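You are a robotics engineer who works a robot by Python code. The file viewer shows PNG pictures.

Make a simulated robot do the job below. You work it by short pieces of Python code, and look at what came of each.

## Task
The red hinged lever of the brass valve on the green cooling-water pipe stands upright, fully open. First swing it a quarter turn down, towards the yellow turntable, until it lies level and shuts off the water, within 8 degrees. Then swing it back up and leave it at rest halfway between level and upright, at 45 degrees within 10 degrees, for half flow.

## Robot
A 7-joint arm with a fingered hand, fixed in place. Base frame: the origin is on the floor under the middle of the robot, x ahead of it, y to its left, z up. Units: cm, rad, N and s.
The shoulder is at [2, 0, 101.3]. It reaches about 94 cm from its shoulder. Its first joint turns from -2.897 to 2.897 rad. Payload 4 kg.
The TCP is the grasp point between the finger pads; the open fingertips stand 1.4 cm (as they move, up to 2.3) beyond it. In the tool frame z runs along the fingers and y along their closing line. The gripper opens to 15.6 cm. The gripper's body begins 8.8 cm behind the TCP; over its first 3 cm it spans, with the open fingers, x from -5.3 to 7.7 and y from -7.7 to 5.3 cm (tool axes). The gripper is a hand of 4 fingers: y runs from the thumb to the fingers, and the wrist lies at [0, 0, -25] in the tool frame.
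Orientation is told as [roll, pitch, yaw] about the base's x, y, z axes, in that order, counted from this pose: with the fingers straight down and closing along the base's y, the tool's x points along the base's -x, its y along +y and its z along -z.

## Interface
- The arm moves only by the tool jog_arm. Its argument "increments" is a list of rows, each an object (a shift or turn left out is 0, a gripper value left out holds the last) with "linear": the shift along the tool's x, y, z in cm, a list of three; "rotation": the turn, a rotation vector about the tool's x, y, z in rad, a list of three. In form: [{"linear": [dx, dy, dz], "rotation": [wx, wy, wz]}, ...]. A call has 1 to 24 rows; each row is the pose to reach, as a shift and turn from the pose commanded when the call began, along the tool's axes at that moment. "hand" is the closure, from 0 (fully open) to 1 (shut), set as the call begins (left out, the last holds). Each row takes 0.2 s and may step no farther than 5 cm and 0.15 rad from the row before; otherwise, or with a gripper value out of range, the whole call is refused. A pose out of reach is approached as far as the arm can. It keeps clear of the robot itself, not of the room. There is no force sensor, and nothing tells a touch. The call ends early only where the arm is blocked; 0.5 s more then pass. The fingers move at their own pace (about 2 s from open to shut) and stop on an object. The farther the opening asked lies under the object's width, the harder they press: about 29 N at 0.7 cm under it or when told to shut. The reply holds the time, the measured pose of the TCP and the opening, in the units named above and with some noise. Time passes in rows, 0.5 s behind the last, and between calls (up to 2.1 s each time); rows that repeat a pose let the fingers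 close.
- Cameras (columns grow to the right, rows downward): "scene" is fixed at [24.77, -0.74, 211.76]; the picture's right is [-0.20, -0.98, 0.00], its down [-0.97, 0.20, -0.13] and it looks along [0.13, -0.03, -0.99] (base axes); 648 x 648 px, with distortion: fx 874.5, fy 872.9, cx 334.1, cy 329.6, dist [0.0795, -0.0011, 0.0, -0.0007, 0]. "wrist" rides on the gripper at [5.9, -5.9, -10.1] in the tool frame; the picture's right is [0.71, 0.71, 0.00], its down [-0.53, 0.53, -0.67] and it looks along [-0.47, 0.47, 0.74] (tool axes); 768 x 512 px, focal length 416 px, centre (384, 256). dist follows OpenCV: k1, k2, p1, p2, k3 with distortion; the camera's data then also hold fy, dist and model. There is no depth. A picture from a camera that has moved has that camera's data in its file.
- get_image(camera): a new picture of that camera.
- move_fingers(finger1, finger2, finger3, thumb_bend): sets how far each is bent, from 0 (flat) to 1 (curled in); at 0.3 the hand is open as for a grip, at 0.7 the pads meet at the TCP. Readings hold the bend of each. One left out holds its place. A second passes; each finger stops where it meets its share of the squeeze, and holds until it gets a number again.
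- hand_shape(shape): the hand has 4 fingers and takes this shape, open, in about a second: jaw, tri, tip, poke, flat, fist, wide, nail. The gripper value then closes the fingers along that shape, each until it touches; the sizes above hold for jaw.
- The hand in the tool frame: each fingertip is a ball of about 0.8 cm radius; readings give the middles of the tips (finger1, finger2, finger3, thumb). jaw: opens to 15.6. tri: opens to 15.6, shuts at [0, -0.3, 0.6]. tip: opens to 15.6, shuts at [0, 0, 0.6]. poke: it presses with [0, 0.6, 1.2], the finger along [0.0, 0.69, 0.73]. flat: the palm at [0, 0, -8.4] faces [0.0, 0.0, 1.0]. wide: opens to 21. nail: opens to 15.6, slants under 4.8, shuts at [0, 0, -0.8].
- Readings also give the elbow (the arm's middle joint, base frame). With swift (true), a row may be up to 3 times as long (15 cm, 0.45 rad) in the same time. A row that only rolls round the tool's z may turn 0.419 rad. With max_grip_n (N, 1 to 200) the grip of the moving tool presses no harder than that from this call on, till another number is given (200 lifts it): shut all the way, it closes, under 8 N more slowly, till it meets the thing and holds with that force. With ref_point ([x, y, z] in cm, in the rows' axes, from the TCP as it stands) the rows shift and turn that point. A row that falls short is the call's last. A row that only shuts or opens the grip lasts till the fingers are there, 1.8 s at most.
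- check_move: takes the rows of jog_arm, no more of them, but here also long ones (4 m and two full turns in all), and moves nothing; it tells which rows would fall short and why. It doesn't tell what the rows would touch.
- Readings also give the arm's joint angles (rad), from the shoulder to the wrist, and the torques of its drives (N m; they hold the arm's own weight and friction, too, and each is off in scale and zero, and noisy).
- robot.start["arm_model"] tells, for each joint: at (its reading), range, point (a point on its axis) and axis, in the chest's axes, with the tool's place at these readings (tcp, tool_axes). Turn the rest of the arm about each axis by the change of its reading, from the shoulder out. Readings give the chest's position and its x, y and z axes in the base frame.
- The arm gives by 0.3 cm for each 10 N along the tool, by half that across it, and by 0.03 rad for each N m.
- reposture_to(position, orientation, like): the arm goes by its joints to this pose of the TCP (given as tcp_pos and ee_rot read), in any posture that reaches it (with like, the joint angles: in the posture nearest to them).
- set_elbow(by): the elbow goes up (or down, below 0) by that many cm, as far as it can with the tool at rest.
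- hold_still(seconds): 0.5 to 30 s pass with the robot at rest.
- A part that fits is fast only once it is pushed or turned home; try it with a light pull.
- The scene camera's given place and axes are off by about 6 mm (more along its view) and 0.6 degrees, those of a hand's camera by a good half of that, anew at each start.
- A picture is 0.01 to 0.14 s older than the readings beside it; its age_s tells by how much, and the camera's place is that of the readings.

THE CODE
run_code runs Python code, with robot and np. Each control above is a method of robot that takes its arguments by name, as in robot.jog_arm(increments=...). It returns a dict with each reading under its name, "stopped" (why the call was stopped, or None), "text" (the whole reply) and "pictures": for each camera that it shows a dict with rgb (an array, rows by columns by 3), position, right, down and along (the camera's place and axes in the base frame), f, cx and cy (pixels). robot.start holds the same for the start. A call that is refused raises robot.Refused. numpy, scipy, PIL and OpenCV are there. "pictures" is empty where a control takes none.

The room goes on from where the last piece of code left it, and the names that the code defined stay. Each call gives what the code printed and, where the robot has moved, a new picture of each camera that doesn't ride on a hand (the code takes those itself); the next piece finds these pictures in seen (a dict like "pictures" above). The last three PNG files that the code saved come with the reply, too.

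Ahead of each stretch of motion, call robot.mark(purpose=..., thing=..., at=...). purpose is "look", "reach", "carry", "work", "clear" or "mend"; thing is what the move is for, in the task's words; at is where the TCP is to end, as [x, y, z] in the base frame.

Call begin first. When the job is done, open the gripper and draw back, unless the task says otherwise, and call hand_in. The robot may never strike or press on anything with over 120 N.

Request:
begin()

```text
The code runs in /workdir/runs/start0.
t: 0.0
tcp_pos: [53.06, -3.38, 100.03]
ee_rot: [0.0, 0.001, 0.001]
gripper_width: 15.56
shape: jaw
bend: [0.3, 0.3, 0.3, 0.3]
fingertips: [[8.5, -0.06, 0.56], [-0.06, 8.52, 0.52], [-8.59, 0.01, 0.57], [-0.06, -8.58, 0.64]]
joint angles: [0.911, 0.716, 1.314, 1.464, 2.45, -1.485, 1.965]
joint torques: [0.38, -14.75, 5.13, -6.35, -0.03, -0.07, -0.01]
elbow: [18.19, -15.53, 125.33]
chest position: [0.07, 0.04, 101.31]
chest axes: [[1.0, 0.0, 0.0], [0.0, 1.0, 0.0], [0.0, 0.0, 1.0]]
at 0 s; pictures: scene
```

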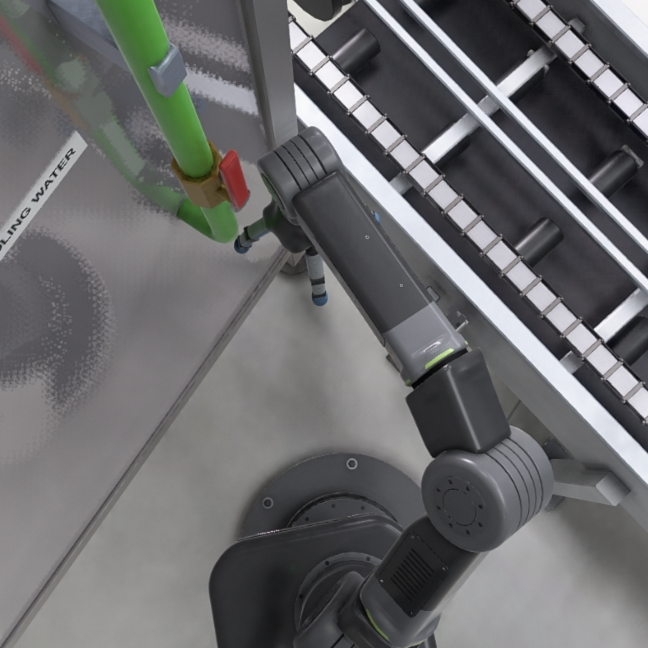

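```python
import numpy as np, json
from PIL import Image
print(robot.start.keys())
print(robot.start['arm_model'])
s=robot.get_image(camera='scene'); w=robot.get_image(camera='wrist')
for r in (s,w):
    for k,p in r['pictures'].items():
        print(k,{a:b for a,b in p.items() if a!='rgb'})
S0=s['pictures']['scene']; W0=w['pictures']['wrist']
Image.fromarray(W0['rgb']).save('w0.png')
Image.fromarray(S0['rgb']).crop((130,100,330,300)).resize((1000,1000),Image.LANCZOS).save('s0c.png')
Image.fromarray(S0['rgb']).resize((1296,1296),Image.LANCZOS).save('s0.png')
```

```text
dict_keys(['stopped', 'text', 't', 'tcp_pos', 'ee_rot', 'gripper_width', 'shape', 'bend', 'fingertips', 'joint angles', 'joint torques', 'elbow', 'chest position', 'chest axes', 'pictures', 'arm_model'])
{'at': [0.91124, 0.71646, 1.31441, 1.46346, 2.45009, -1.4858, 1.96594], 'range': [[-2.86234, 2.86234], [-1.46608, 2.05949], [-2.56563, 2.56563], [0.03491, 2.56563], [-2.86234, 2.86234], [-2.00713, 0.95993], [-3.00197, 3.00197]], 'point': [[2.0, 0.0, -16.47], [2.0, 0.0, 0.0], [5.93, -5.07, 7.37], [18.39, -15.26, 23.94], [30.25, -12.88, 25.81], [53.03, -3.38, 23.72], [53.04, -3.38, 16.72]], 'axis': [[0.0, 0.0, -1.0], [0.7903, 0.6127, 0.0], [0.4024, -0.519, 0.7542], [-0.2467, 0.7319, 0.6352], [0.9197, 0.3835, -0.0847], [0.3849, -0.923, 0.0002], [0.0003, -0.0001, -1.0]], 'slides': [False, False, False, False, False, False, False], 'tcp': [53.04, -3.39, -1.32], 'tool_axes': [[-1.0, 0.0, -0.0003], [0.0, 1.0, -0.0001], [0.0003, -0.0001, -1.0]]}
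scene {'position': array([ 24.77,  -0.74, 211.76]), 'right': array([-0.1984, -0.9801,  0.    ]), 'down': array([-0.9712,  0.1966, -0.1349]), 'along': array([ 0.1323, -0.0268, -0.9909]), 'f': 874.5, 'cx': 334.1, 'cy': 329.6, 'fy': 872.9, 'dist': array([ 0.0795, -0.0011,  0.    , -0.0007,  0.    ]), 'model': 'radial', 'age_s': 0.106}
wrist {'position': array([ 47.11,  -9.31, 110.1 ]), 'right': array([-0.7062,  0.708 ,  0.0011]), 'down': array([0.5268, 0.5244, 0.669 ]), 'along': array([ 0.4731,  0.473 , -0.7433]), 'f': 415.9, 'cx': 384.0, 'cy': 256.0, 'age_s': 0.105}
at 0 s; pictures: w0.png, s0c.png, s0.png
```

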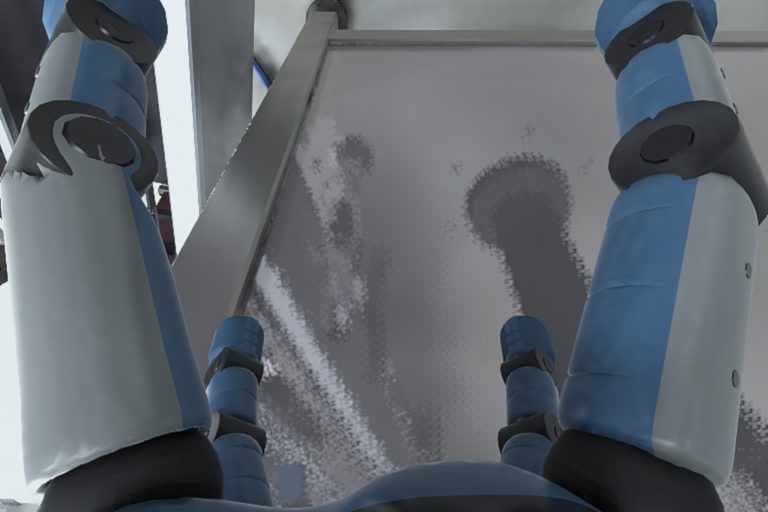

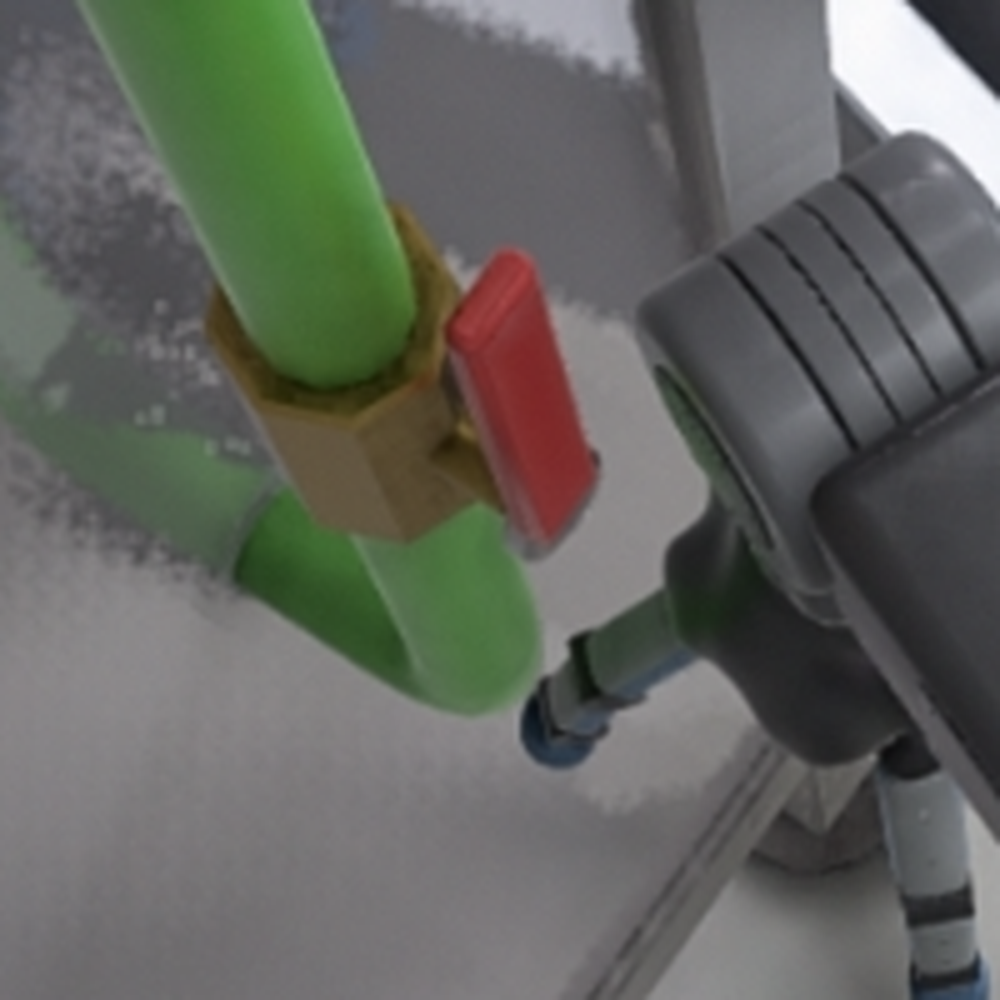

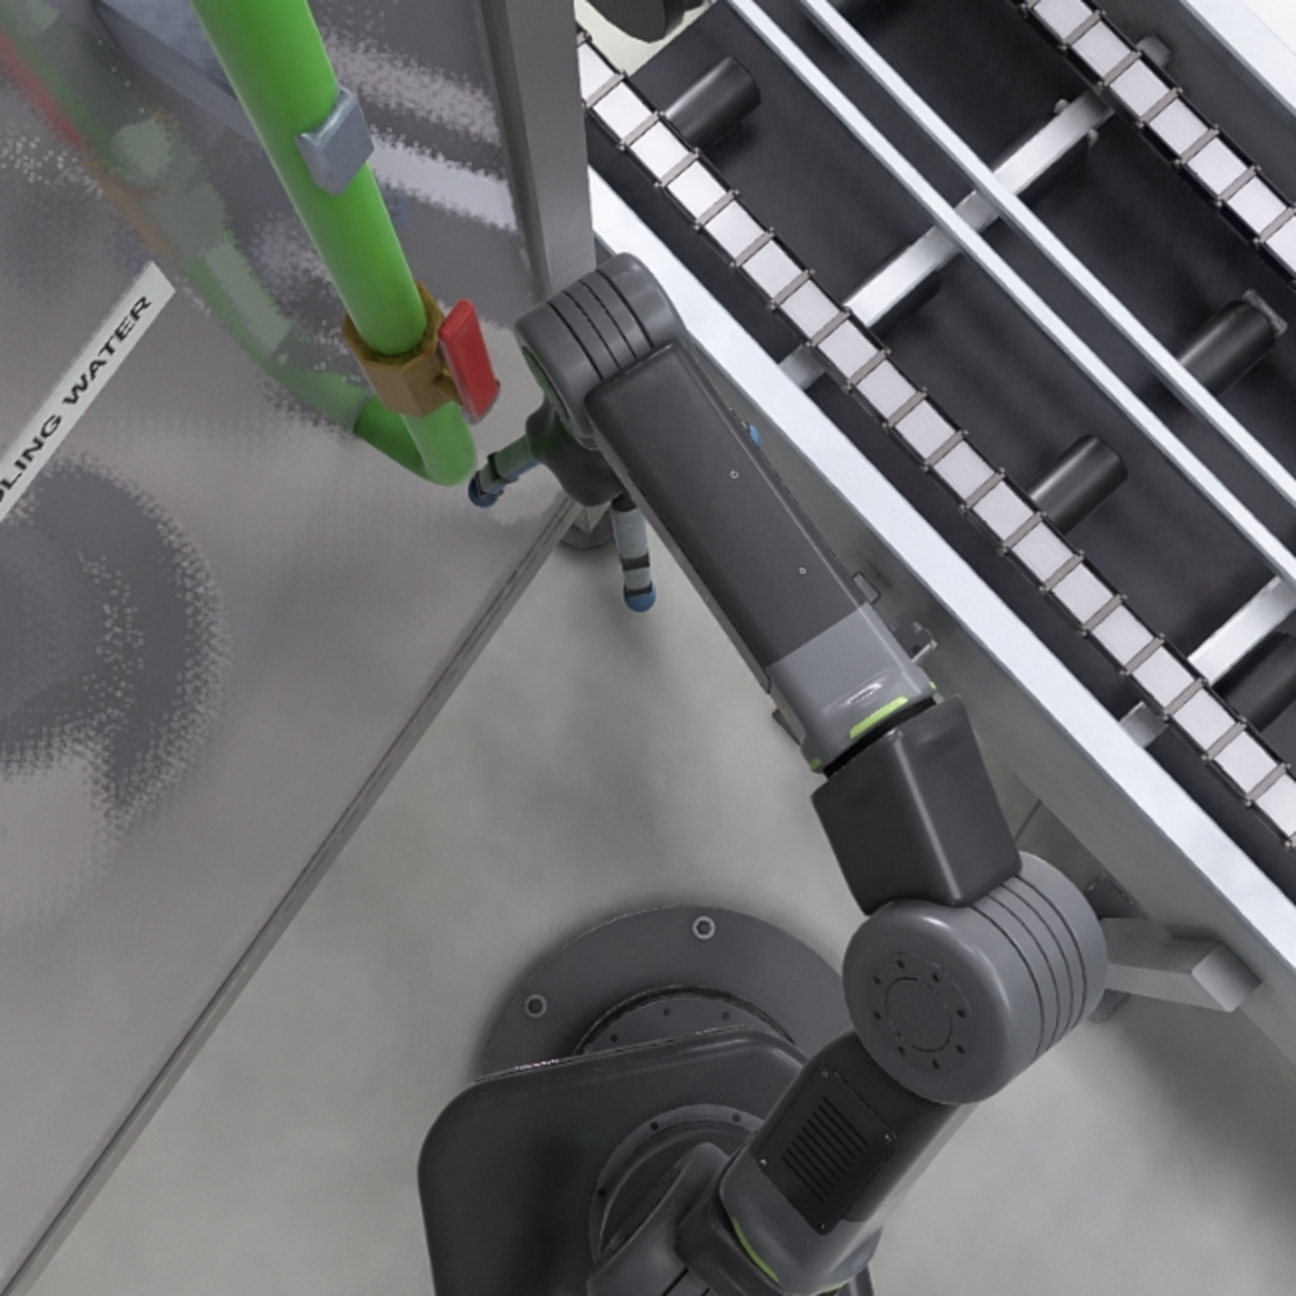

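```python
import cv2
from scipy.spatial.transform import Rotation as Rot
np.set_printoptions(precision=3,suppress=True)
def ray(P,u,v):
    if 'dist' in P:
        K=np.array([[P['f'],0,P['cx']],[0,P.get('fy',P['f']),P['cy']],[0,0,1]])
        x,y=cv2.undistortPoints(np.array([[[u,v]]],float),K,np.array(P['dist'],float))[0,0]
    else:
        x,y=(u-P['cx'])/P['f'],(v-P['cy'])/P['f']
    d=x*P['right']+y*P['down']+P['along']
    return np.array(P['position'],float),d/np.linalg.norm(d)
def proj(P,X):
    X=np.atleast_2d(X)-P['position']
    x=X@P['right']/(X@P['along']); y=X@P['down']/(X@P['along'])
    if 'dist' in P:
        k1,k2,p1,p2,k3=P['dist']; r2=x*x+y*y; g=1+k1*r2+k2*r2**2+k3*r2**3
        x,y=x*g+2*p1*x*y+p2*(r2+2*x*x), y*g+p1*(r2+2*y*y)+2*p2*x*y
    return np.c_[P['cx']+P['f']*x,P['cy']+P.get('fy',P['f'])*y]
def atz(P,u,v,z):
    o,d=ray(P,u,v); return o+d*(z-o[2])/d[2]
def tri(rs):
    A=np.zeros((3,3));b=np.zeros(3)
    for o,d in rs:
        M=np.eye(3)-np.outer(d,d);A+=M;b+=M@o
    X=np.linalg.solve(A,b)
    return X,[round(float(np.linalg.norm(np.cross(X-o,d))),2) for o,d in rs]
for z in (0,5,10,15):
    print(z,'scene',atz(S0,287,250,z),atz(S0,0,645,z),'wrist',atz(W0,329,42,z),atz(W0,760,42,z))
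print('foot',atz(S0,294,262,0),atz(W0,327,10,0))
for z in (100,110,120,130,140):
    print(z,'lever tip',atz(S0,228,160,z),'hub',atz(S0,240,202,z),'pipe',atz(S0,197,168,z),'wall entry',atz(S0,181,208,z))
print(atz(S0,243,246,100),atz(S0,320,299,100))
Image.fromarray(S0['rgb']).crop((250,0,450,200)).resize((1000,1000),Image.LANCZOS).save('s0d.png')
Image.fromarray(S0['rgb']).crop((0,0,260,260)).resize((1040,1040),Image.LANCZOS).save('s0e.png')
```

```text
0 scene [74.854  0.995 -0.   ] [-3.176 82.675  0.   ] wrist [77.015  1.779  0.   ] [ 2.888 76.137  0.   ]
5 scene [73.671  0.954  5.   ] [-2.516 80.706  5.   ] wrist [75.656  1.275  5.   ] [ 4.896 72.257  5.   ]
10 scene [72.489  0.913 10.   ] [-1.856 78.736 10.   ] wrist [74.298  0.771 10.   ] [ 6.904 68.376 10.   ]
15 scene [71.306  0.872 15.   ] [-1.196 76.766 15.   ] wrist [72.94   0.268 15.   ] [ 8.913 64.496 15.   ]
foot [71.54  -0.116  0.   ] [72.074 -2.951  0.   ]
100 lever tip [ 64.636   5.461 100.   ] hub [ 58.735   4.978 100.   ] pipe [ 64.356   9.655 100.   ] wall entry [ 59.443  12.683 100.   ]
110 lever tip [ 61.069   4.906 110.   ] hub [ 55.696   4.466 110.   ] pipe [ 60.814   8.725 110.   ] wall entry [ 56.34   11.482 110.   ]
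120 lever tip [ 57.501   4.351 120.   ] hub [ 52.657   3.955 120.   ] pipe [ 57.272   7.795 120.   ] wall entry [ 53.238  10.281 120.   ]
130 lever tip [ 53.934   3.796 130.   ] hub [ 49.617   3.443 130.   ] pipe [ 53.73    6.865 130.   ] wall entry [ 50.135   9.08  130.   ]
140 lever tip [ 50.367   3.242 140.   ] hub [ 46.578   2.931 140.   ] pipe [ 50.188   5.935 140.   ] wall entry [ 47.033   7.879 140.   ]
[ 52.857   5.695 100.   ] [ 43.983  -2.768 100.   ]
at 0 s; pictures: s0d.png, s0e.png
```

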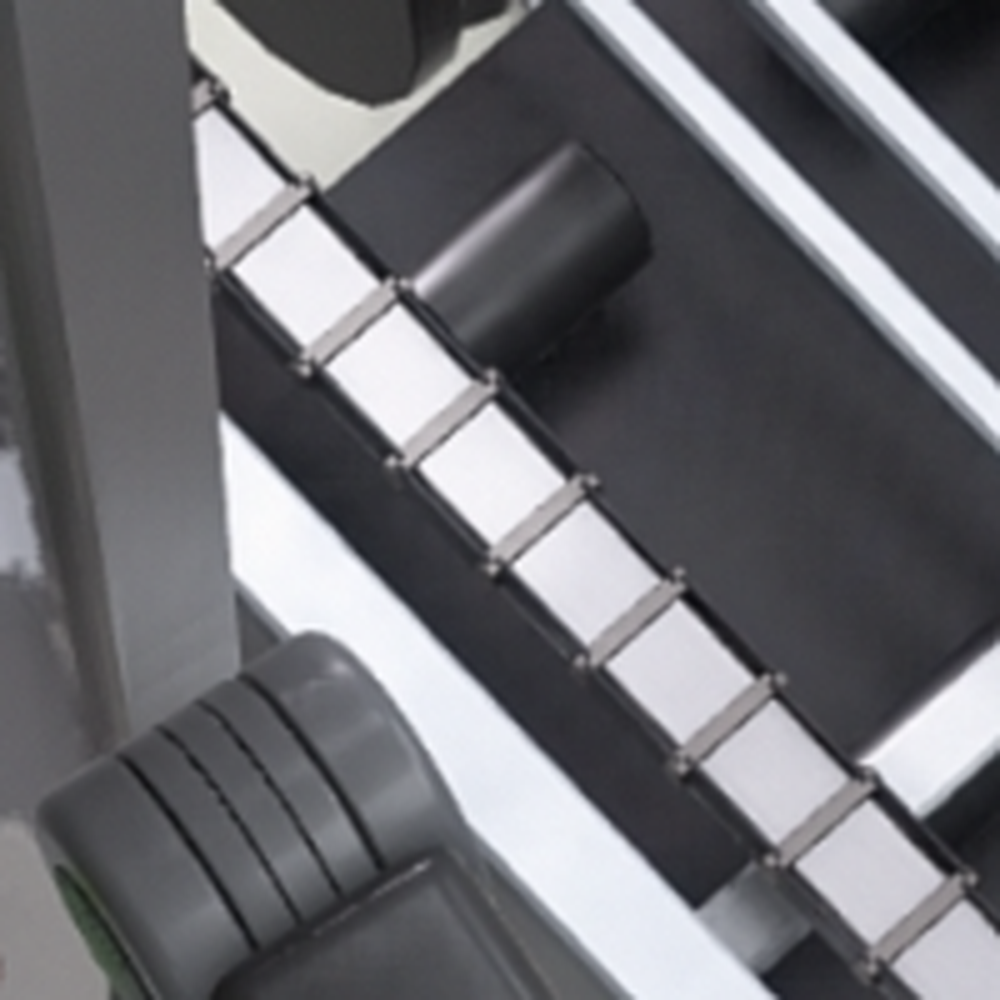

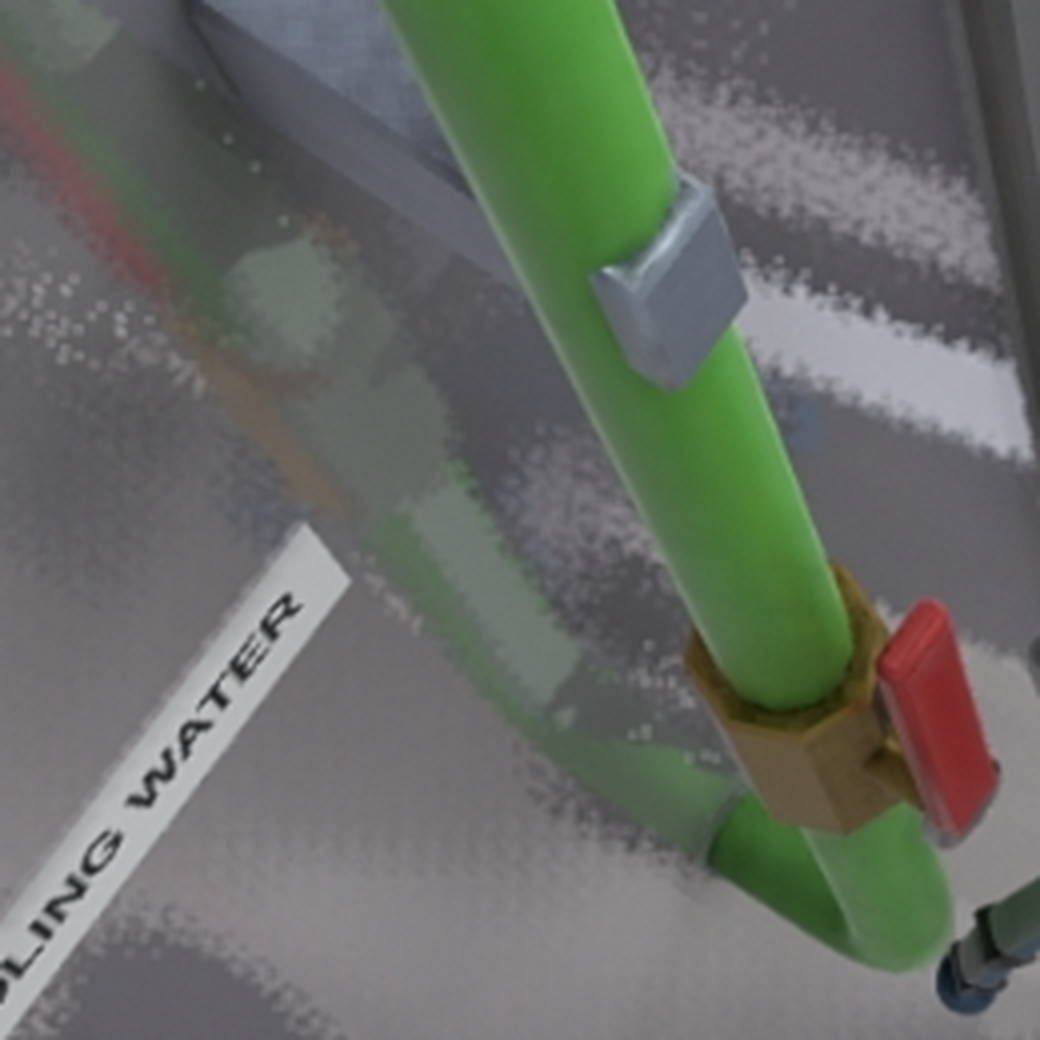

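```python
from PIL import ImageDraw
def crop(P,box,sc,name,grid=20,pts=None,gamma=1.0):
    a=P['rgb']
    if gamma!=1: a=(255*(a/255.)**gamma).astype(np.uint8)
    im=Image.fromarray(a).crop(box).resize(((box[2]-box[0])*sc,(box[3]-box[1])*sc),Image.LANCZOS)
    d=ImageDraw.Draw(im)
    if grid:
        for u in range((box[0]//grid+1)*grid,box[2],grid):
            x=(u+.5-box[0])*sc; d.line([(x,0),(x,10)],fill=(255,255,0)); d.text((x+2,10),str(u),fill=(255,255,0))
            for v in range((box[1]//grid+1)*grid,box[3],grid):
                y=(v+.5-box[1])*sc; d.ellipse([x-1,y-1,x+1,y+1],fill=(255,255,0))
        for v in range((box[1]//grid+1)*grid,box[3],grid):
            y=(v+.5-box[1])*sc; d.line([(0,y),(10,y)],fill=(255,255,0)); d.text((12,y-5),str(v),fill=(255,255,0))
    if pts is not None:
        for u,v in pts:
            x=(u+.5-box[0])*sc;y=(v+.5-box[1])*sc; d.ellipse([x-3,y-3,x+3,y+3],outline=(0,255,255))
    im.save(name)
crop(S0,(200,0,360,300),4,'a.png')
crop(W0,(150,0,390,340),3,'b.png')
crop(S0,(150,130,280,260),8,'c.png',grid=10)
```

```text
at 0 s; pictures: a.png, b.png, c.png
```

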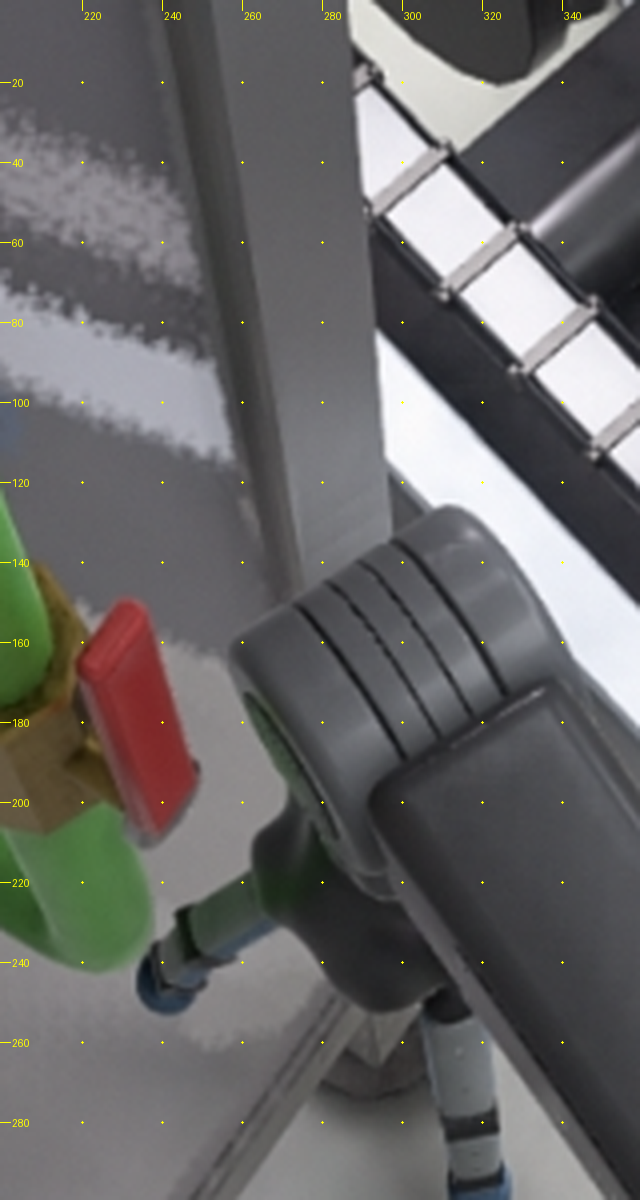

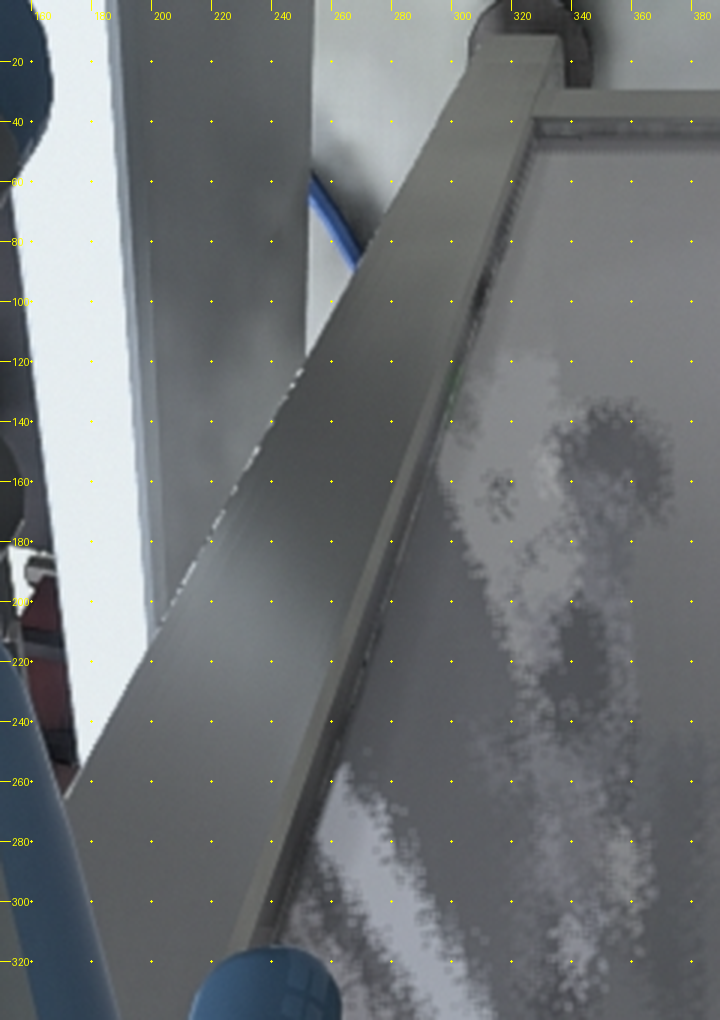

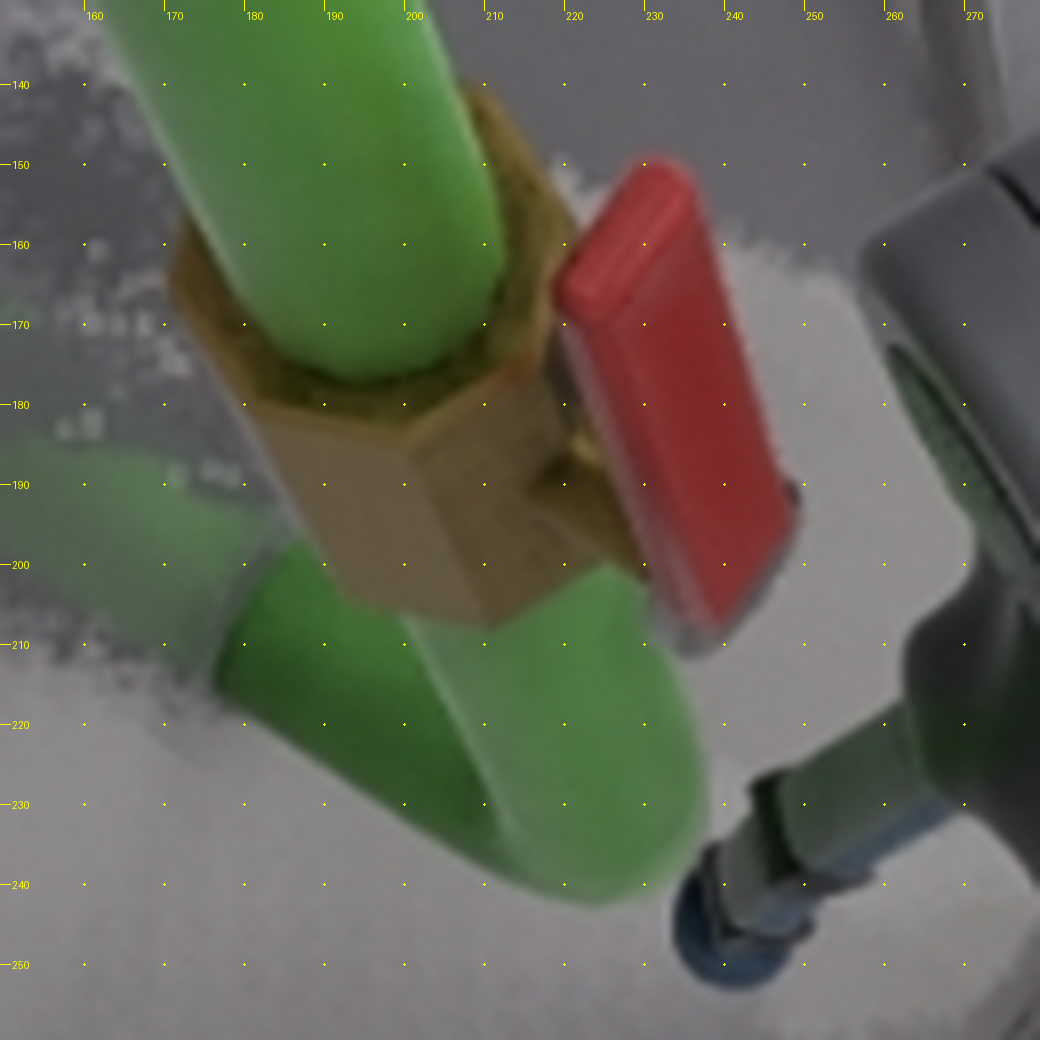

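```python
def plane(P,a,b):
    o,d1=ray(P,*a);_,d2=ray(P,*b);n=np.cross(d1,d2);n/=np.linalg.norm(n);return n,n@o
def inter(p1,p2,z):
    return np.linalg.solve(np.array([p1[0],p2[0],[0,0,1]]),[p1[1],p2[1],z])
for nm,s_,w_ in [('outer',((286,0),(297,130)),((309,11),(172,265))),('front',((252,0),(275,145)),((335,12),(226,315))),('junction',((244,0),(269,140)),((328,45),(239,310)))]:
    p1=plane(S0,*s_);p2=plane(W0,*w_)
    print(nm,p1[0],p2[0],[inter(p1,p2,z) for z in (30,60,90)])
# horizontal directions
for nm,P,a,b in [('label',S0,(77,131),(0,241)),('label2',S0,(87,145),(0,259)),('bottom',S0,(289,251),(14,647)),('wbottom',W0,(329,30),(600,31))]:
    n,_=plane(P,a,b); d=np.cross(n,[0,0,1]); d/=np.linalg.norm(d); print(nm,d,np.degrees(np.arctan2(d[1],d[0])))
for c in (68,70,72):
    o,d=ray(S0,183,206); t=(c-o[0]-o[1])/(d[0]+d[1]); E=o+t*d; print(c,'entry',E)
    zE=E[2]; Pp=atz(S0,223,229,zE); print(' elbow',Pp)
    for nm,uv in [('valve top',(195,160)),]:
        o,d=ray(S0,*uv); t=((Pp-o)[:2]@d[:2])/(d[:2]@d[:2]); print(nm,o+t*d)
    n=np.array([-1,-1,0])/2**.5
    for off in (4,5):
      for nm,uv in [('hub',(238,199)),('tip',(227.5,159))]:
        o,d=ray(S0,*uv); t=((Pp+off*n-o)@n)/(d@n); print(off,nm,o+t*d)
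```

```text
outer [0.114 0.993 0.012] [ 0.15  -0.989  0.007] [array([79.707, -4.896, 30.   ]), array([77.607, -5.012, 60.   ]), array([75.508, -5.129, 90.   ])]
front [0.042 0.999 0.013] [ 0.325 -0.946  0.002] [array([73.537, -0.446, 30.   ]), array([72.34, -0.78, 60.  ]), array([71.143, -1.113, 90.   ])]
junction [0.022 1.    0.012] [ 0.351 -0.937  0.001] [array([73.016,  0.312, 30.   ]), array([72.059, -0.018, 60.   ]), array([71.102, -0.348, 90.   ])]
label [ 0.725 -0.689  0.   ] -43.520424139819596
label2 [ 0.695 -0.719  0.   ] -45.97627547987293
bottom [ 0.706 -0.709  0.   ] -45.11593336775853
wbottom [ 0.704 -0.711  0.   ] -45.279130446181554
68 entry [ 56.724  11.276 109.396]
 elbow [ 53.01    7.108 109.396]
valve top [ 53.153   6.549 133.832]
4 hub [ 50.748   3.713 127.395]
4 tip [ 51.096   3.366 138.229]
5 hub [ 49.541   3.506 131.315]
5 tip [ 49.872   3.175 141.646]
70 entry [ 58.177  11.823 104.74 ]
 elbow [ 54.294   7.465 104.74 ]
valve top [ 54.444   6.881 130.287]
4 hub [ 52.149   3.953 122.844]
4 tip [ 52.516   3.587 134.262]
5 hub [ 50.942   3.746 126.765]
5 tip [ 51.292   3.396 137.679]
72 entry [ 59.631  12.369 100.084]
 elbow [ 55.579   7.822 100.084]
valve top [ 55.735   7.213 126.743]
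4 hub [ 53.551   4.194 118.293]
4 tip [ 53.936   3.809 130.296]
5 hub [ 52.343   3.987 122.214]
5 tip [ 52.712   3.618 133.713]
at 0 s; pictures: none, as the robot has not moved
```

```python
AM=robot.start['arm_model']; q0=np.array(AM['at']); CH=np.array([0,0,101.3])
AX=np.array(AM['axis']); AX/=np.linalg.norm(AX,axis=1)[:,None]; PT=np.array(AM['point'])+CH
R00=Rot.from_matrix(np.array(AM['tool_axes']).T).as_matrix(); T00=np.array(AM['tcp'])+CH
LIM=np.array(AM['range'])
def fk(q,allp=False):
    R=np.eye(3);t=np.zeros(3);pts=[];axs=[]
    for i in range(7):
        pts.append(R@PT[i]+t);axs.append(R@AX[i])
        Ri=Rot.from_rotvec(AX[i]*(q[i]-q0[i])).as_matrix()
        t=R@(PT[i]-Ri@PT[i])+t;R=R@Ri
    if allp: return R@T00+t,R@R00,np.array(pts),np.array(axs)
    return R@T00+t,R@R00
from scipy.optimize import least_squares
def ik(p,R,qi,w=0.02):
    def f(q):
        pp,RR=fk(q); return np.r_[pp-p,30*Rot.from_matrix(RR@R.T).as_rotvec(),w*(q-qi)*10]
    r=least_squares(f,np.clip(qi,LIM[:,0]+.03,LIM[:,1]-.03),bounds=(LIM[:,0]+.02,LIM[:,1]-.02))
    return r.x,np.linalg.norm(r.fun[:6])
RD=np.diag([-1.,1,-1])
def R_of(rpy): return Rot.from_euler('xyz',rpy).as_matrix()@RD
def rpy_of(R): return Rot.from_matrix(R@RD.T).as_euler('xyz')
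m=np.array([1,1,0])/2**.5; wv=np.array([1,-1,0])/2**.5; Z=np.array([0,0,1.])
hub=np.array([52,3.9,122.5])
def Rg(sx,ang):
    x=sx*(np.cos(ang)*Z+np.sin(ang)*wv); return np.c_[x,np.cross(m,x),m]
from scipy.spatial.transform import Slerp
p0=np.array(robot.start['tcp_pos']);R0=R_of(robot.start['ee_rot'])
for sx in (1,-1):
    print('== x sign',sx)
    R1=Rg(sx,0); p1=hub+9*Z-14*m
    sl=Slerp([0,1],Rot.from_matrix([R0,R1])); q=q0.copy()
    w0=p0-25*R0[:,2]; w1=p1-25*m
    for s_ in np.linspace(0,1,11):
        R=sl(s_).as_matrix(); p=w0+(w1-w0)*s_+25*R[:,2]
        q,e=ik(p,R,q); print(round(s_,1),p,q,round(e,2),fk(q,True)[2][3])
    q,e=ik(hub+9*Z,R1,q); qg=q.copy(); print('grasp',q,e,fk(q,True)[2][3])
    for sg in (1,-1):
        q=qg.copy()
        for a in (30,60,90):
            an=np.radians(a*sg); q,e=ik(hub+9*(np.cos(an)*Z+np.sin(an)*wv),Rg(sx,an),q); print(a*sg,q,round(e,2),fk(q,True)[2][3])
# conveyor rail
p1_=plane(S0,(297,87),(648,461)); p2_=plane(W0,(160,20),(175,240)); p3_=plane(S0,(297,116),(648,490)); p4_=plane(W0,(186,0),(198,210))
for a,b in ((p1_,p2_),(p3_,p4_)):
    print(np.linalg.solve(np.array([a[0],b[0],m]),[a[1],b[1],40]),np.cross(a[0],b[0]))
```

```text
== x sign 1
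0.0 [ 53.06  -3.38 100.03] [ 0.909  0.717  1.314  1.46   2.45  -1.489  1.965] 0.0 [ 18.438 -15.241 125.219]
0.1 [ 48.776  -0.898 101.13 ] [ 1.068  0.685  1.415  1.562  2.654 -1.468  2.104] 0.0 [ 15.379 -16.679 126.148]
0.2 [ 45.357   1.602 103.102] [ 1.232  0.676  1.532  1.651  2.842 -1.438  2.243] 0.0 [ 12.316 -18.087 126.619]
0.3 [ 42.842   3.816 105.857] [ 1.361  0.856  1.759  1.728  2.842 -1.429  2.535] 0.0 [ 10.612 -22.851 123.17 ]
0.4 [ 41.206   5.46  109.254] [ 1.431  1.027  1.922  1.794  2.842 -1.38   2.82 ] 0.0 [  9.254 -26.454 119.251]
0.5 [ 40.367   6.288 113.11 ] [ 1.483  1.168  2.011  1.843  2.842 -1.293  2.982] 2.43 [  7.942 -28.931 115.523]
0.6 [ 40.19    6.11  117.209] [ 1.53   1.306  2.03   1.883  2.842 -1.176  2.982] 8.18 [  6.596 -30.843 111.41 ]
0.7 [ 40.494   4.801 121.32 ] [ 1.574  1.456  2.035  1.939  2.842 -1.027  2.982] 13.34 [  5.232 -32.176 106.675]
0.8 [ 41.068   2.313 125.213] [ 1.617  1.624  2.026  2.023  2.842 -0.83   2.982] 17.86 [  3.852 -32.729 101.199]
0.9 [ 41.681  -1.323 128.668] [ 1.655  1.81   1.998  2.141  2.842 -0.571  2.982] 21.63 [  2.699 -32.179  95.082]
1.0 [ 42.101  -5.999 131.5  ] [ 1.668  2.003  1.959  2.283  2.842 -0.239  2.982] 24.56 [  2.492 -30.358  88.94 ]
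grasp [1.25  1.912 1.988 2.139 2.842 0.027 2.982] 21.645288662935183 [ 15.074 -28.531  91.831]
30 [0.792 2.039 2.13  2.19  2.842 0.774 2.982] 28.81 [ 25.283 -19.101  88.35 ]
60 [0.275 2.039 2.546 1.878 2.842 0.94  2.982] 33.99 [31.877 -6.243 89.34 ]
90 [0.249 2.039 2.546 1.775 2.842 0.94  2.982] 42.92 [32.025 -5.485 89.34 ]
-30 [ 1.454  1.54   2.041  2.098  2.842 -0.226  2.982] 13.03 [  9.085 -31.893 103.994]
-60 [ 1.676  1.231  2.161  2.195  2.842 -0.229  2.982] 3.28 [  1.918 -30.178 114.103]
-90 [ 1.76   1.185  2.179  2.329  2.634 -0.135  2.779] 0.0 [ -0.517 -29.425 115.529]
== x sign -1
0.0 [ 53.06  -3.38 100.03] [ 0.909  0.717  1.314  1.46   2.45  -1.489  1.965] 0.0 [ 18.438 -15.241 125.219]
0.1 [ 53.836  -3.768 100.995] [ 1.072  0.7    1.432  1.562  2.453 -1.329  1.895] 0.0 [ 15.478 -17.01  125.869]
0.2 [ 54.411  -3.977 102.592] [ 1.234  0.715  1.566  1.652  2.449 -1.188  1.827] 0.0 [ 12.574 -18.937 125.88 ]
0.3 [ 54.684  -4.061 104.795] [ 1.382  0.764  1.703  1.729  2.436 -1.069  1.762] 0.0 [  9.786 -21.087 125.161]
0.4 [ 54.563  -4.078 107.557] [ 1.504  0.841  1.829  1.795  2.42  -0.973  1.696] 0.0 [  7.163 -23.341 123.732]
0.5 [ 53.966  -4.087 110.817] [ 1.598  0.937  1.94   1.851  2.409 -0.897  1.626] 0.0 [  4.771 -25.544 121.658]
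0.6 [ 52.827  -4.146 114.496] [ 1.666  1.048  2.039  1.897  2.407 -0.841  1.551] 0.0 [  2.71  -27.573 119.016]
0.7 [ 51.095  -4.315 118.506] [ 1.709  1.167  2.132  1.931  2.416 -0.805  1.471] 0.0 [  1.097 -29.329 115.915]
0.8 [ 48.737  -4.648 122.748] [ 1.731  1.289  2.224  1.955  2.436 -0.786  1.389] 0.0 [  0.035 -30.735 112.53 ]
0.9 [ 45.738  -5.195 127.116] [ 1.733  1.407  2.318  1.969  2.468 -0.782  1.309] 0.0 [ -0.422 -31.749 109.097]
1.0 [ 42.101  -5.999 131.5  ] [ 1.718  1.516  2.419  1.971  2.51  -0.787  1.233] 0.0 [ -0.294 -32.38  105.874]
grasp [ 1.493  1.277  2.231  1.9    2.415 -0.499  1.311] 0.001002031332386318 [  7.31  -30.187 112.928]
30 [ 1.477  1.266  2.14   1.799  2.601 -0.516  1.595] 0.0 [  7.964 -30.045 112.979]
60 [ 1.485  1.269  2.031  1.767  2.785 -0.504  1.883] 0.0 [  7.961 -30.205 112.56 ]
90 [ 1.498  1.323  1.953  1.814  2.842 -0.469  2.273] 0.0 [  7.713 -30.898 110.644]
-30 [ 1.52   1.307  2.287  2.046  2.215 -0.461  1.027] 0.0 [  6.377 -30.626 112.141]
-60 [ 1.548  1.36   2.289  2.203  2.    -0.416  0.718] 0.0 [  5.507 -31.266 110.507]
-90 [ 1.567  1.44   2.229  2.329  1.796 -0.38   0.329] 0.0 [  5.058 -31.984 107.802]
[ 72.382 -15.814  65.186] [0.111 0.072 0.021]
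[ 68.724 -12.156  71.922] [ 0.098  0.057 -0.003]
at 0 s; pictures: none, as the robot has not moved
```

```python
def sat(P,name,k=4,sc=2):
    a=cv2.GaussianBlur(P['rgb'],(0,0),1.0); l=cv2.cvtColor(a.astype(np.float32)/255,cv2.COLOR_RGB2Lab)
    med=np.median(l[...,1:].reshape(-1,2),axis=0); l[...,1:]=(l[...,1:]-med)*k
    b=(np.clip(cv2.cvtColor(l,cv2.COLOR_Lab2RGB),0,1)*255).astype(np.uint8)
    Image.fromarray(b).resize((int(b.shape[1]*sc),int(b.shape[0]*sc)),Image.LANCZOS).save(name)
sat(S0,'a.png',5,1.5); sat(W0,'b.png',5,1.5)
```

```text
at 0 s; pictures: a.png, b.png
```

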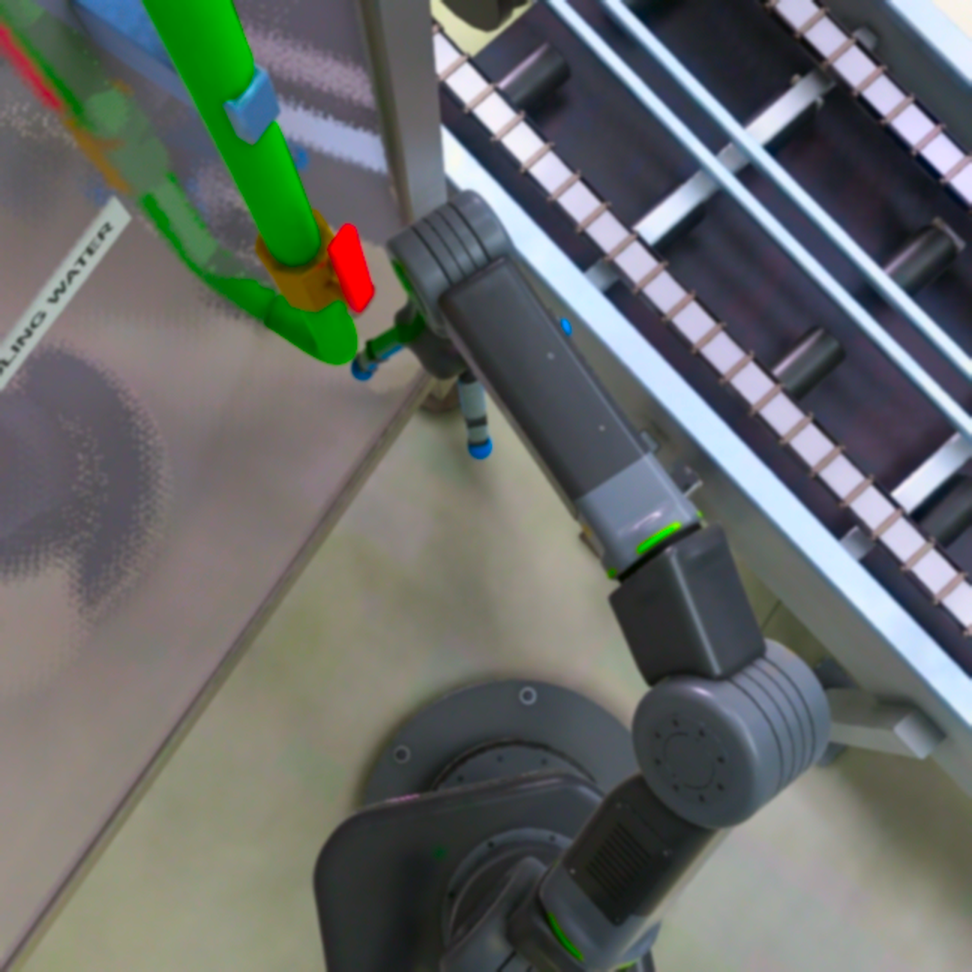

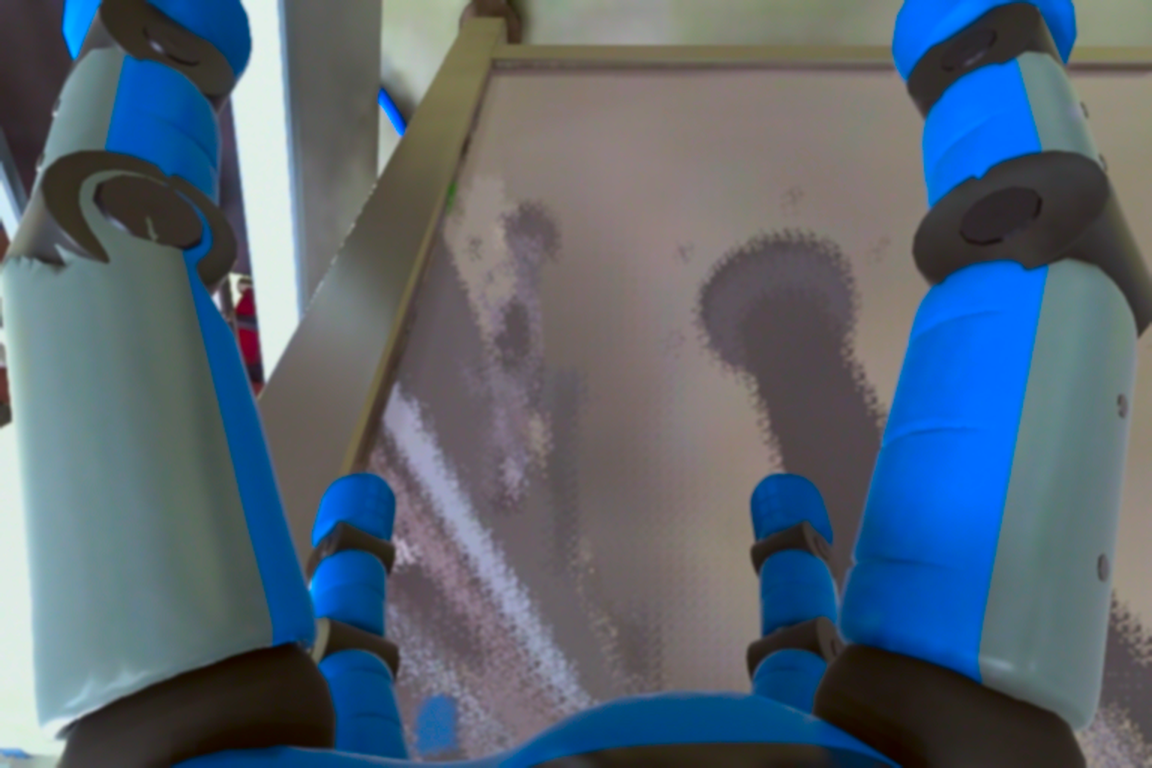

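```python
CAMP=np.array([5.9,-5.9,-10.1]); CA=R0.T@W0['along']; CR=R0.T@W0['right']; CD=R0.T@W0['down']
R1=Rg(-1,0); p1=hub+9*Z-12*m
qf,e=ik(p1,R1,np.array([1.718,1.516,2.419,1.971,2.51,-0.787,1.233])); print(qf,e)
for az,pit in [(-10,-20),(-25,-20),(-35,-20),(-45,-20),(-35,-30)]:
    d=np.array([np.cos(np.radians(az))*np.cos(np.radians(pit)),np.sin(np.radians(az))*np.cos(np.radians(pit)),np.sin(np.radians(pit))])
    def f(q):
        p,R=fk(q); wr=p-25*R[:,2]
        return np.r_[20*(R@CA-d),(q-(q0+qf)/2)*np.array([1,1,1,1,1,1,.6]),0.1*(wr-[39,-17,128])]
    r=least_squares(f,(q0+qf)/2,bounds=(LIM[:,0]+.15,LIM[:,1]-.15)); q=r.x; p,R,pts,_=fk(q,True)
    print(az,pit,q,p,'z',R[:,2],'camright',R@CR,'wr',pts[5],'el',pts[3],np.degrees(Rot.from_matrix(R@R0.T).magnitude()).round(),np.degrees(Rot.from_matrix(R@R1.T).magnitude()).round())
print(np.degrees(Rot.from_matrix(R0@R1.T).magnitude()))
```

```text
[ 1.69   1.485  2.395  1.971  2.494 -0.742  1.245] 0.00012727814207560162
-10 -20 [ 1.657  0.725  1.75   1.735  2.227 -1.117  2.704] [ 51.637 -20.878 106.645] z [ 0.456 -0.112 -0.883] camright [ 0.156  0.987 -0.044] wr [ 40.21  -18.073 128.748] el [  3.831 -21.348 126.11 ] 60.0 104.0
-25 -20 [ 1.681  0.626  1.695  1.727  2.139 -1.163  2.852] [ 49.627 -25.981 107.153] z [ 0.376 -0.312 -0.873] camright [ 0.356  0.918 -0.175] wr [ 40.219 -18.166 129.003] el [  3.622 -18.992 127.97 ] 69.0 113.0
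-35 -20 [ 1.698  0.526  1.635  1.722  2.059 -1.239  2.852] [ 46.397 -30.635 108.37 ] z [ 0.247 -0.497 -0.832] camright [ 0.413  0.831 -0.373] wr [ 40.215 -18.189 129.201] el [  3.636 -16.484 129.588] 73.0 119.0
-45 -20 [ 1.708  0.444  1.583  1.724  1.999 -1.339  2.852] [ 42.45  -33.885 109.901] z [ 0.091 -0.63  -0.771] camright [ 0.441  0.72  -0.535] wr [ 40.178 -18.116 129.219] el [  3.786 -14.321 130.734] 79.0 127.0
-35 -30 [ 1.692  0.563  1.654  1.743  2.153 -1.366  2.822] [ 43.441 -27.903 105.695] z [ 0.128 -0.398 -0.908] camright [ 0.375  0.868 -0.326] wr [ 40.229 -17.943 128.443] el [  3.616 -17.46  128.998] 70.0 125.0
98.4500500281647
at 0 s; pictures: none, as the robot has not moved
```

```python
cmd={'p':p0.copy(),'R':R0.copy()}
def rows_of(poses):
    return [{'linear':(cmd['R'].T@(p-cmd['p'])).tolist(),'rotation':Rot.from_matrix(cmd['R'].T@R).as_rotvec().tolist()} for p,R in poses]
def steps(poses):
    P=[(cmd['p'],cmd['R'])]+list(poses)
    return max(np.linalg.norm(b[0]-a[0]) for a,b in zip(P,P[1:])),max(Rot.from_matrix(a[1].T@b[1]).magnitude() for a,b in zip(P,P[1:]))
def show(r):
    for k in ('stopped','t','tcp_pos','ee_rot','gripper_width','bend','fingertips','joint angles','joint torques','elbow'): print(k,r.get(k))
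def go(poses,**kw):
    r=robot.jog_arm(increments=rows_of(poses),**kw)
    cmd['p'],cmd['R']=poses[-1][0].copy(),poses[-1][1].copy()
    show(r); print('err',np.array(r['tcp_pos'])-cmd['p'],Rot.from_matrix(R_of(r['ee_rot'])@cmd['R'].T).as_rotvec())
    return r
def ease(n,a=0.25):
    t=np.linspace(0,1,1001); v=np.clip(np.minimum(t,1-t)/a,0,1); s=np.cumsum(v); s/=s[-1]
    return np.interp(np.arange(1,n+1)/n,t,s)
def wristpath(pa,Ra,pb,Rb,n):
    sl=Slerp([0,1],Rot.from_matrix([Ra,Rb])); wa=pa-25*Ra[:,2]; wb=pb-25*Rb[:,2]; out=[]
    for s_ in ease(n):
        R=sl(min(s_,1)).as_matrix(); out.append((wa+(wb-wa)*s_+25*R[:,2],R))
    return out
qL=np.array([1.69,0.57,1.665,1.724,2.10,-1.2,2.85]); pL,RL=fk(qL)
print(pL,RL@CA,proj(S0,[pL+RL@np.array(v) for v in ([0,0,0],[12,0,0],[-12,0,0],[0,9,0],[0,-9,0])]))
path=wristpath(p0,R0,pL,RL,13); print(steps(path))
c=robot.check_move(increments=rows_of(path)); print(c['text'])
```

```text
[ 48.109 -28.332 107.761] [ 0.814 -0.467 -0.345] [[518.285 214.228]
 [442.824 272.03 ]
 [602.596 149.687]
 [472.566 156.146]
 [564.212 272.195]]
(np.float64(3.097207063796007), 0.12726919654040067)
every row is in reach
fingertips at the last pose, as now bent (base frame): [[45.3, -21.8, 102.9], [55.9, -24.7, 108.2], [51.2, -35.4, 111.6], [40.6, -32.5, 106.3]]
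at 0 s; pictures: scene
```

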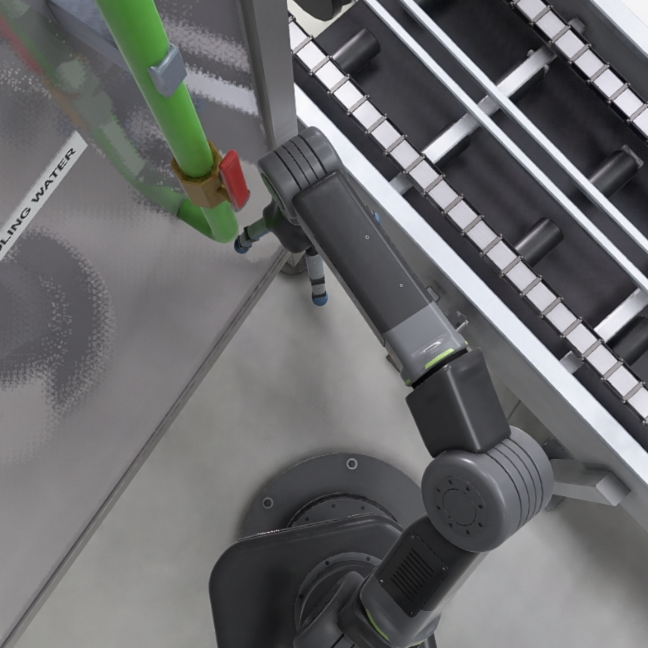

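```python
robot.mark(purpose='look',thing='yellow turntable',at=pL.round(1).tolist())
r=go(path)
W1=robot.get_image(camera='wrist')['pictures']['wrist']
Image.fromarray(W1['rgb']).rotate(180).resize((1152,768),Image.LANCZOS).save('w1.png')
```

```text
stopped None
t 3.1
tcp_pos [48.08, -28.47, 107.84]
ee_rot [0.124, -0.53, -1.162]
gripper_width 15.56
bend [0.3, 0.3, 0.3, 0.3]
fingertips [[8.5, -0.06, 0.56], [-0.06, 8.52, 0.52], [-8.59, 0.01, 0.57], [-0.06, -8.58, 0.64]]
joint angles [1.62, 0.211, 1.318, 1.721, 2.541, -0.962, 2.594]
joint torques [0.77, -7.36, 1.29, -8.2, -0.38, 0.42, -0.08]
elbow [5.34, -7.59, 133.01]
err [-0.029 -0.138  0.079] [ 0.     0.001 -0.   ]
at 3 s; pictures: scene, w1.png
```

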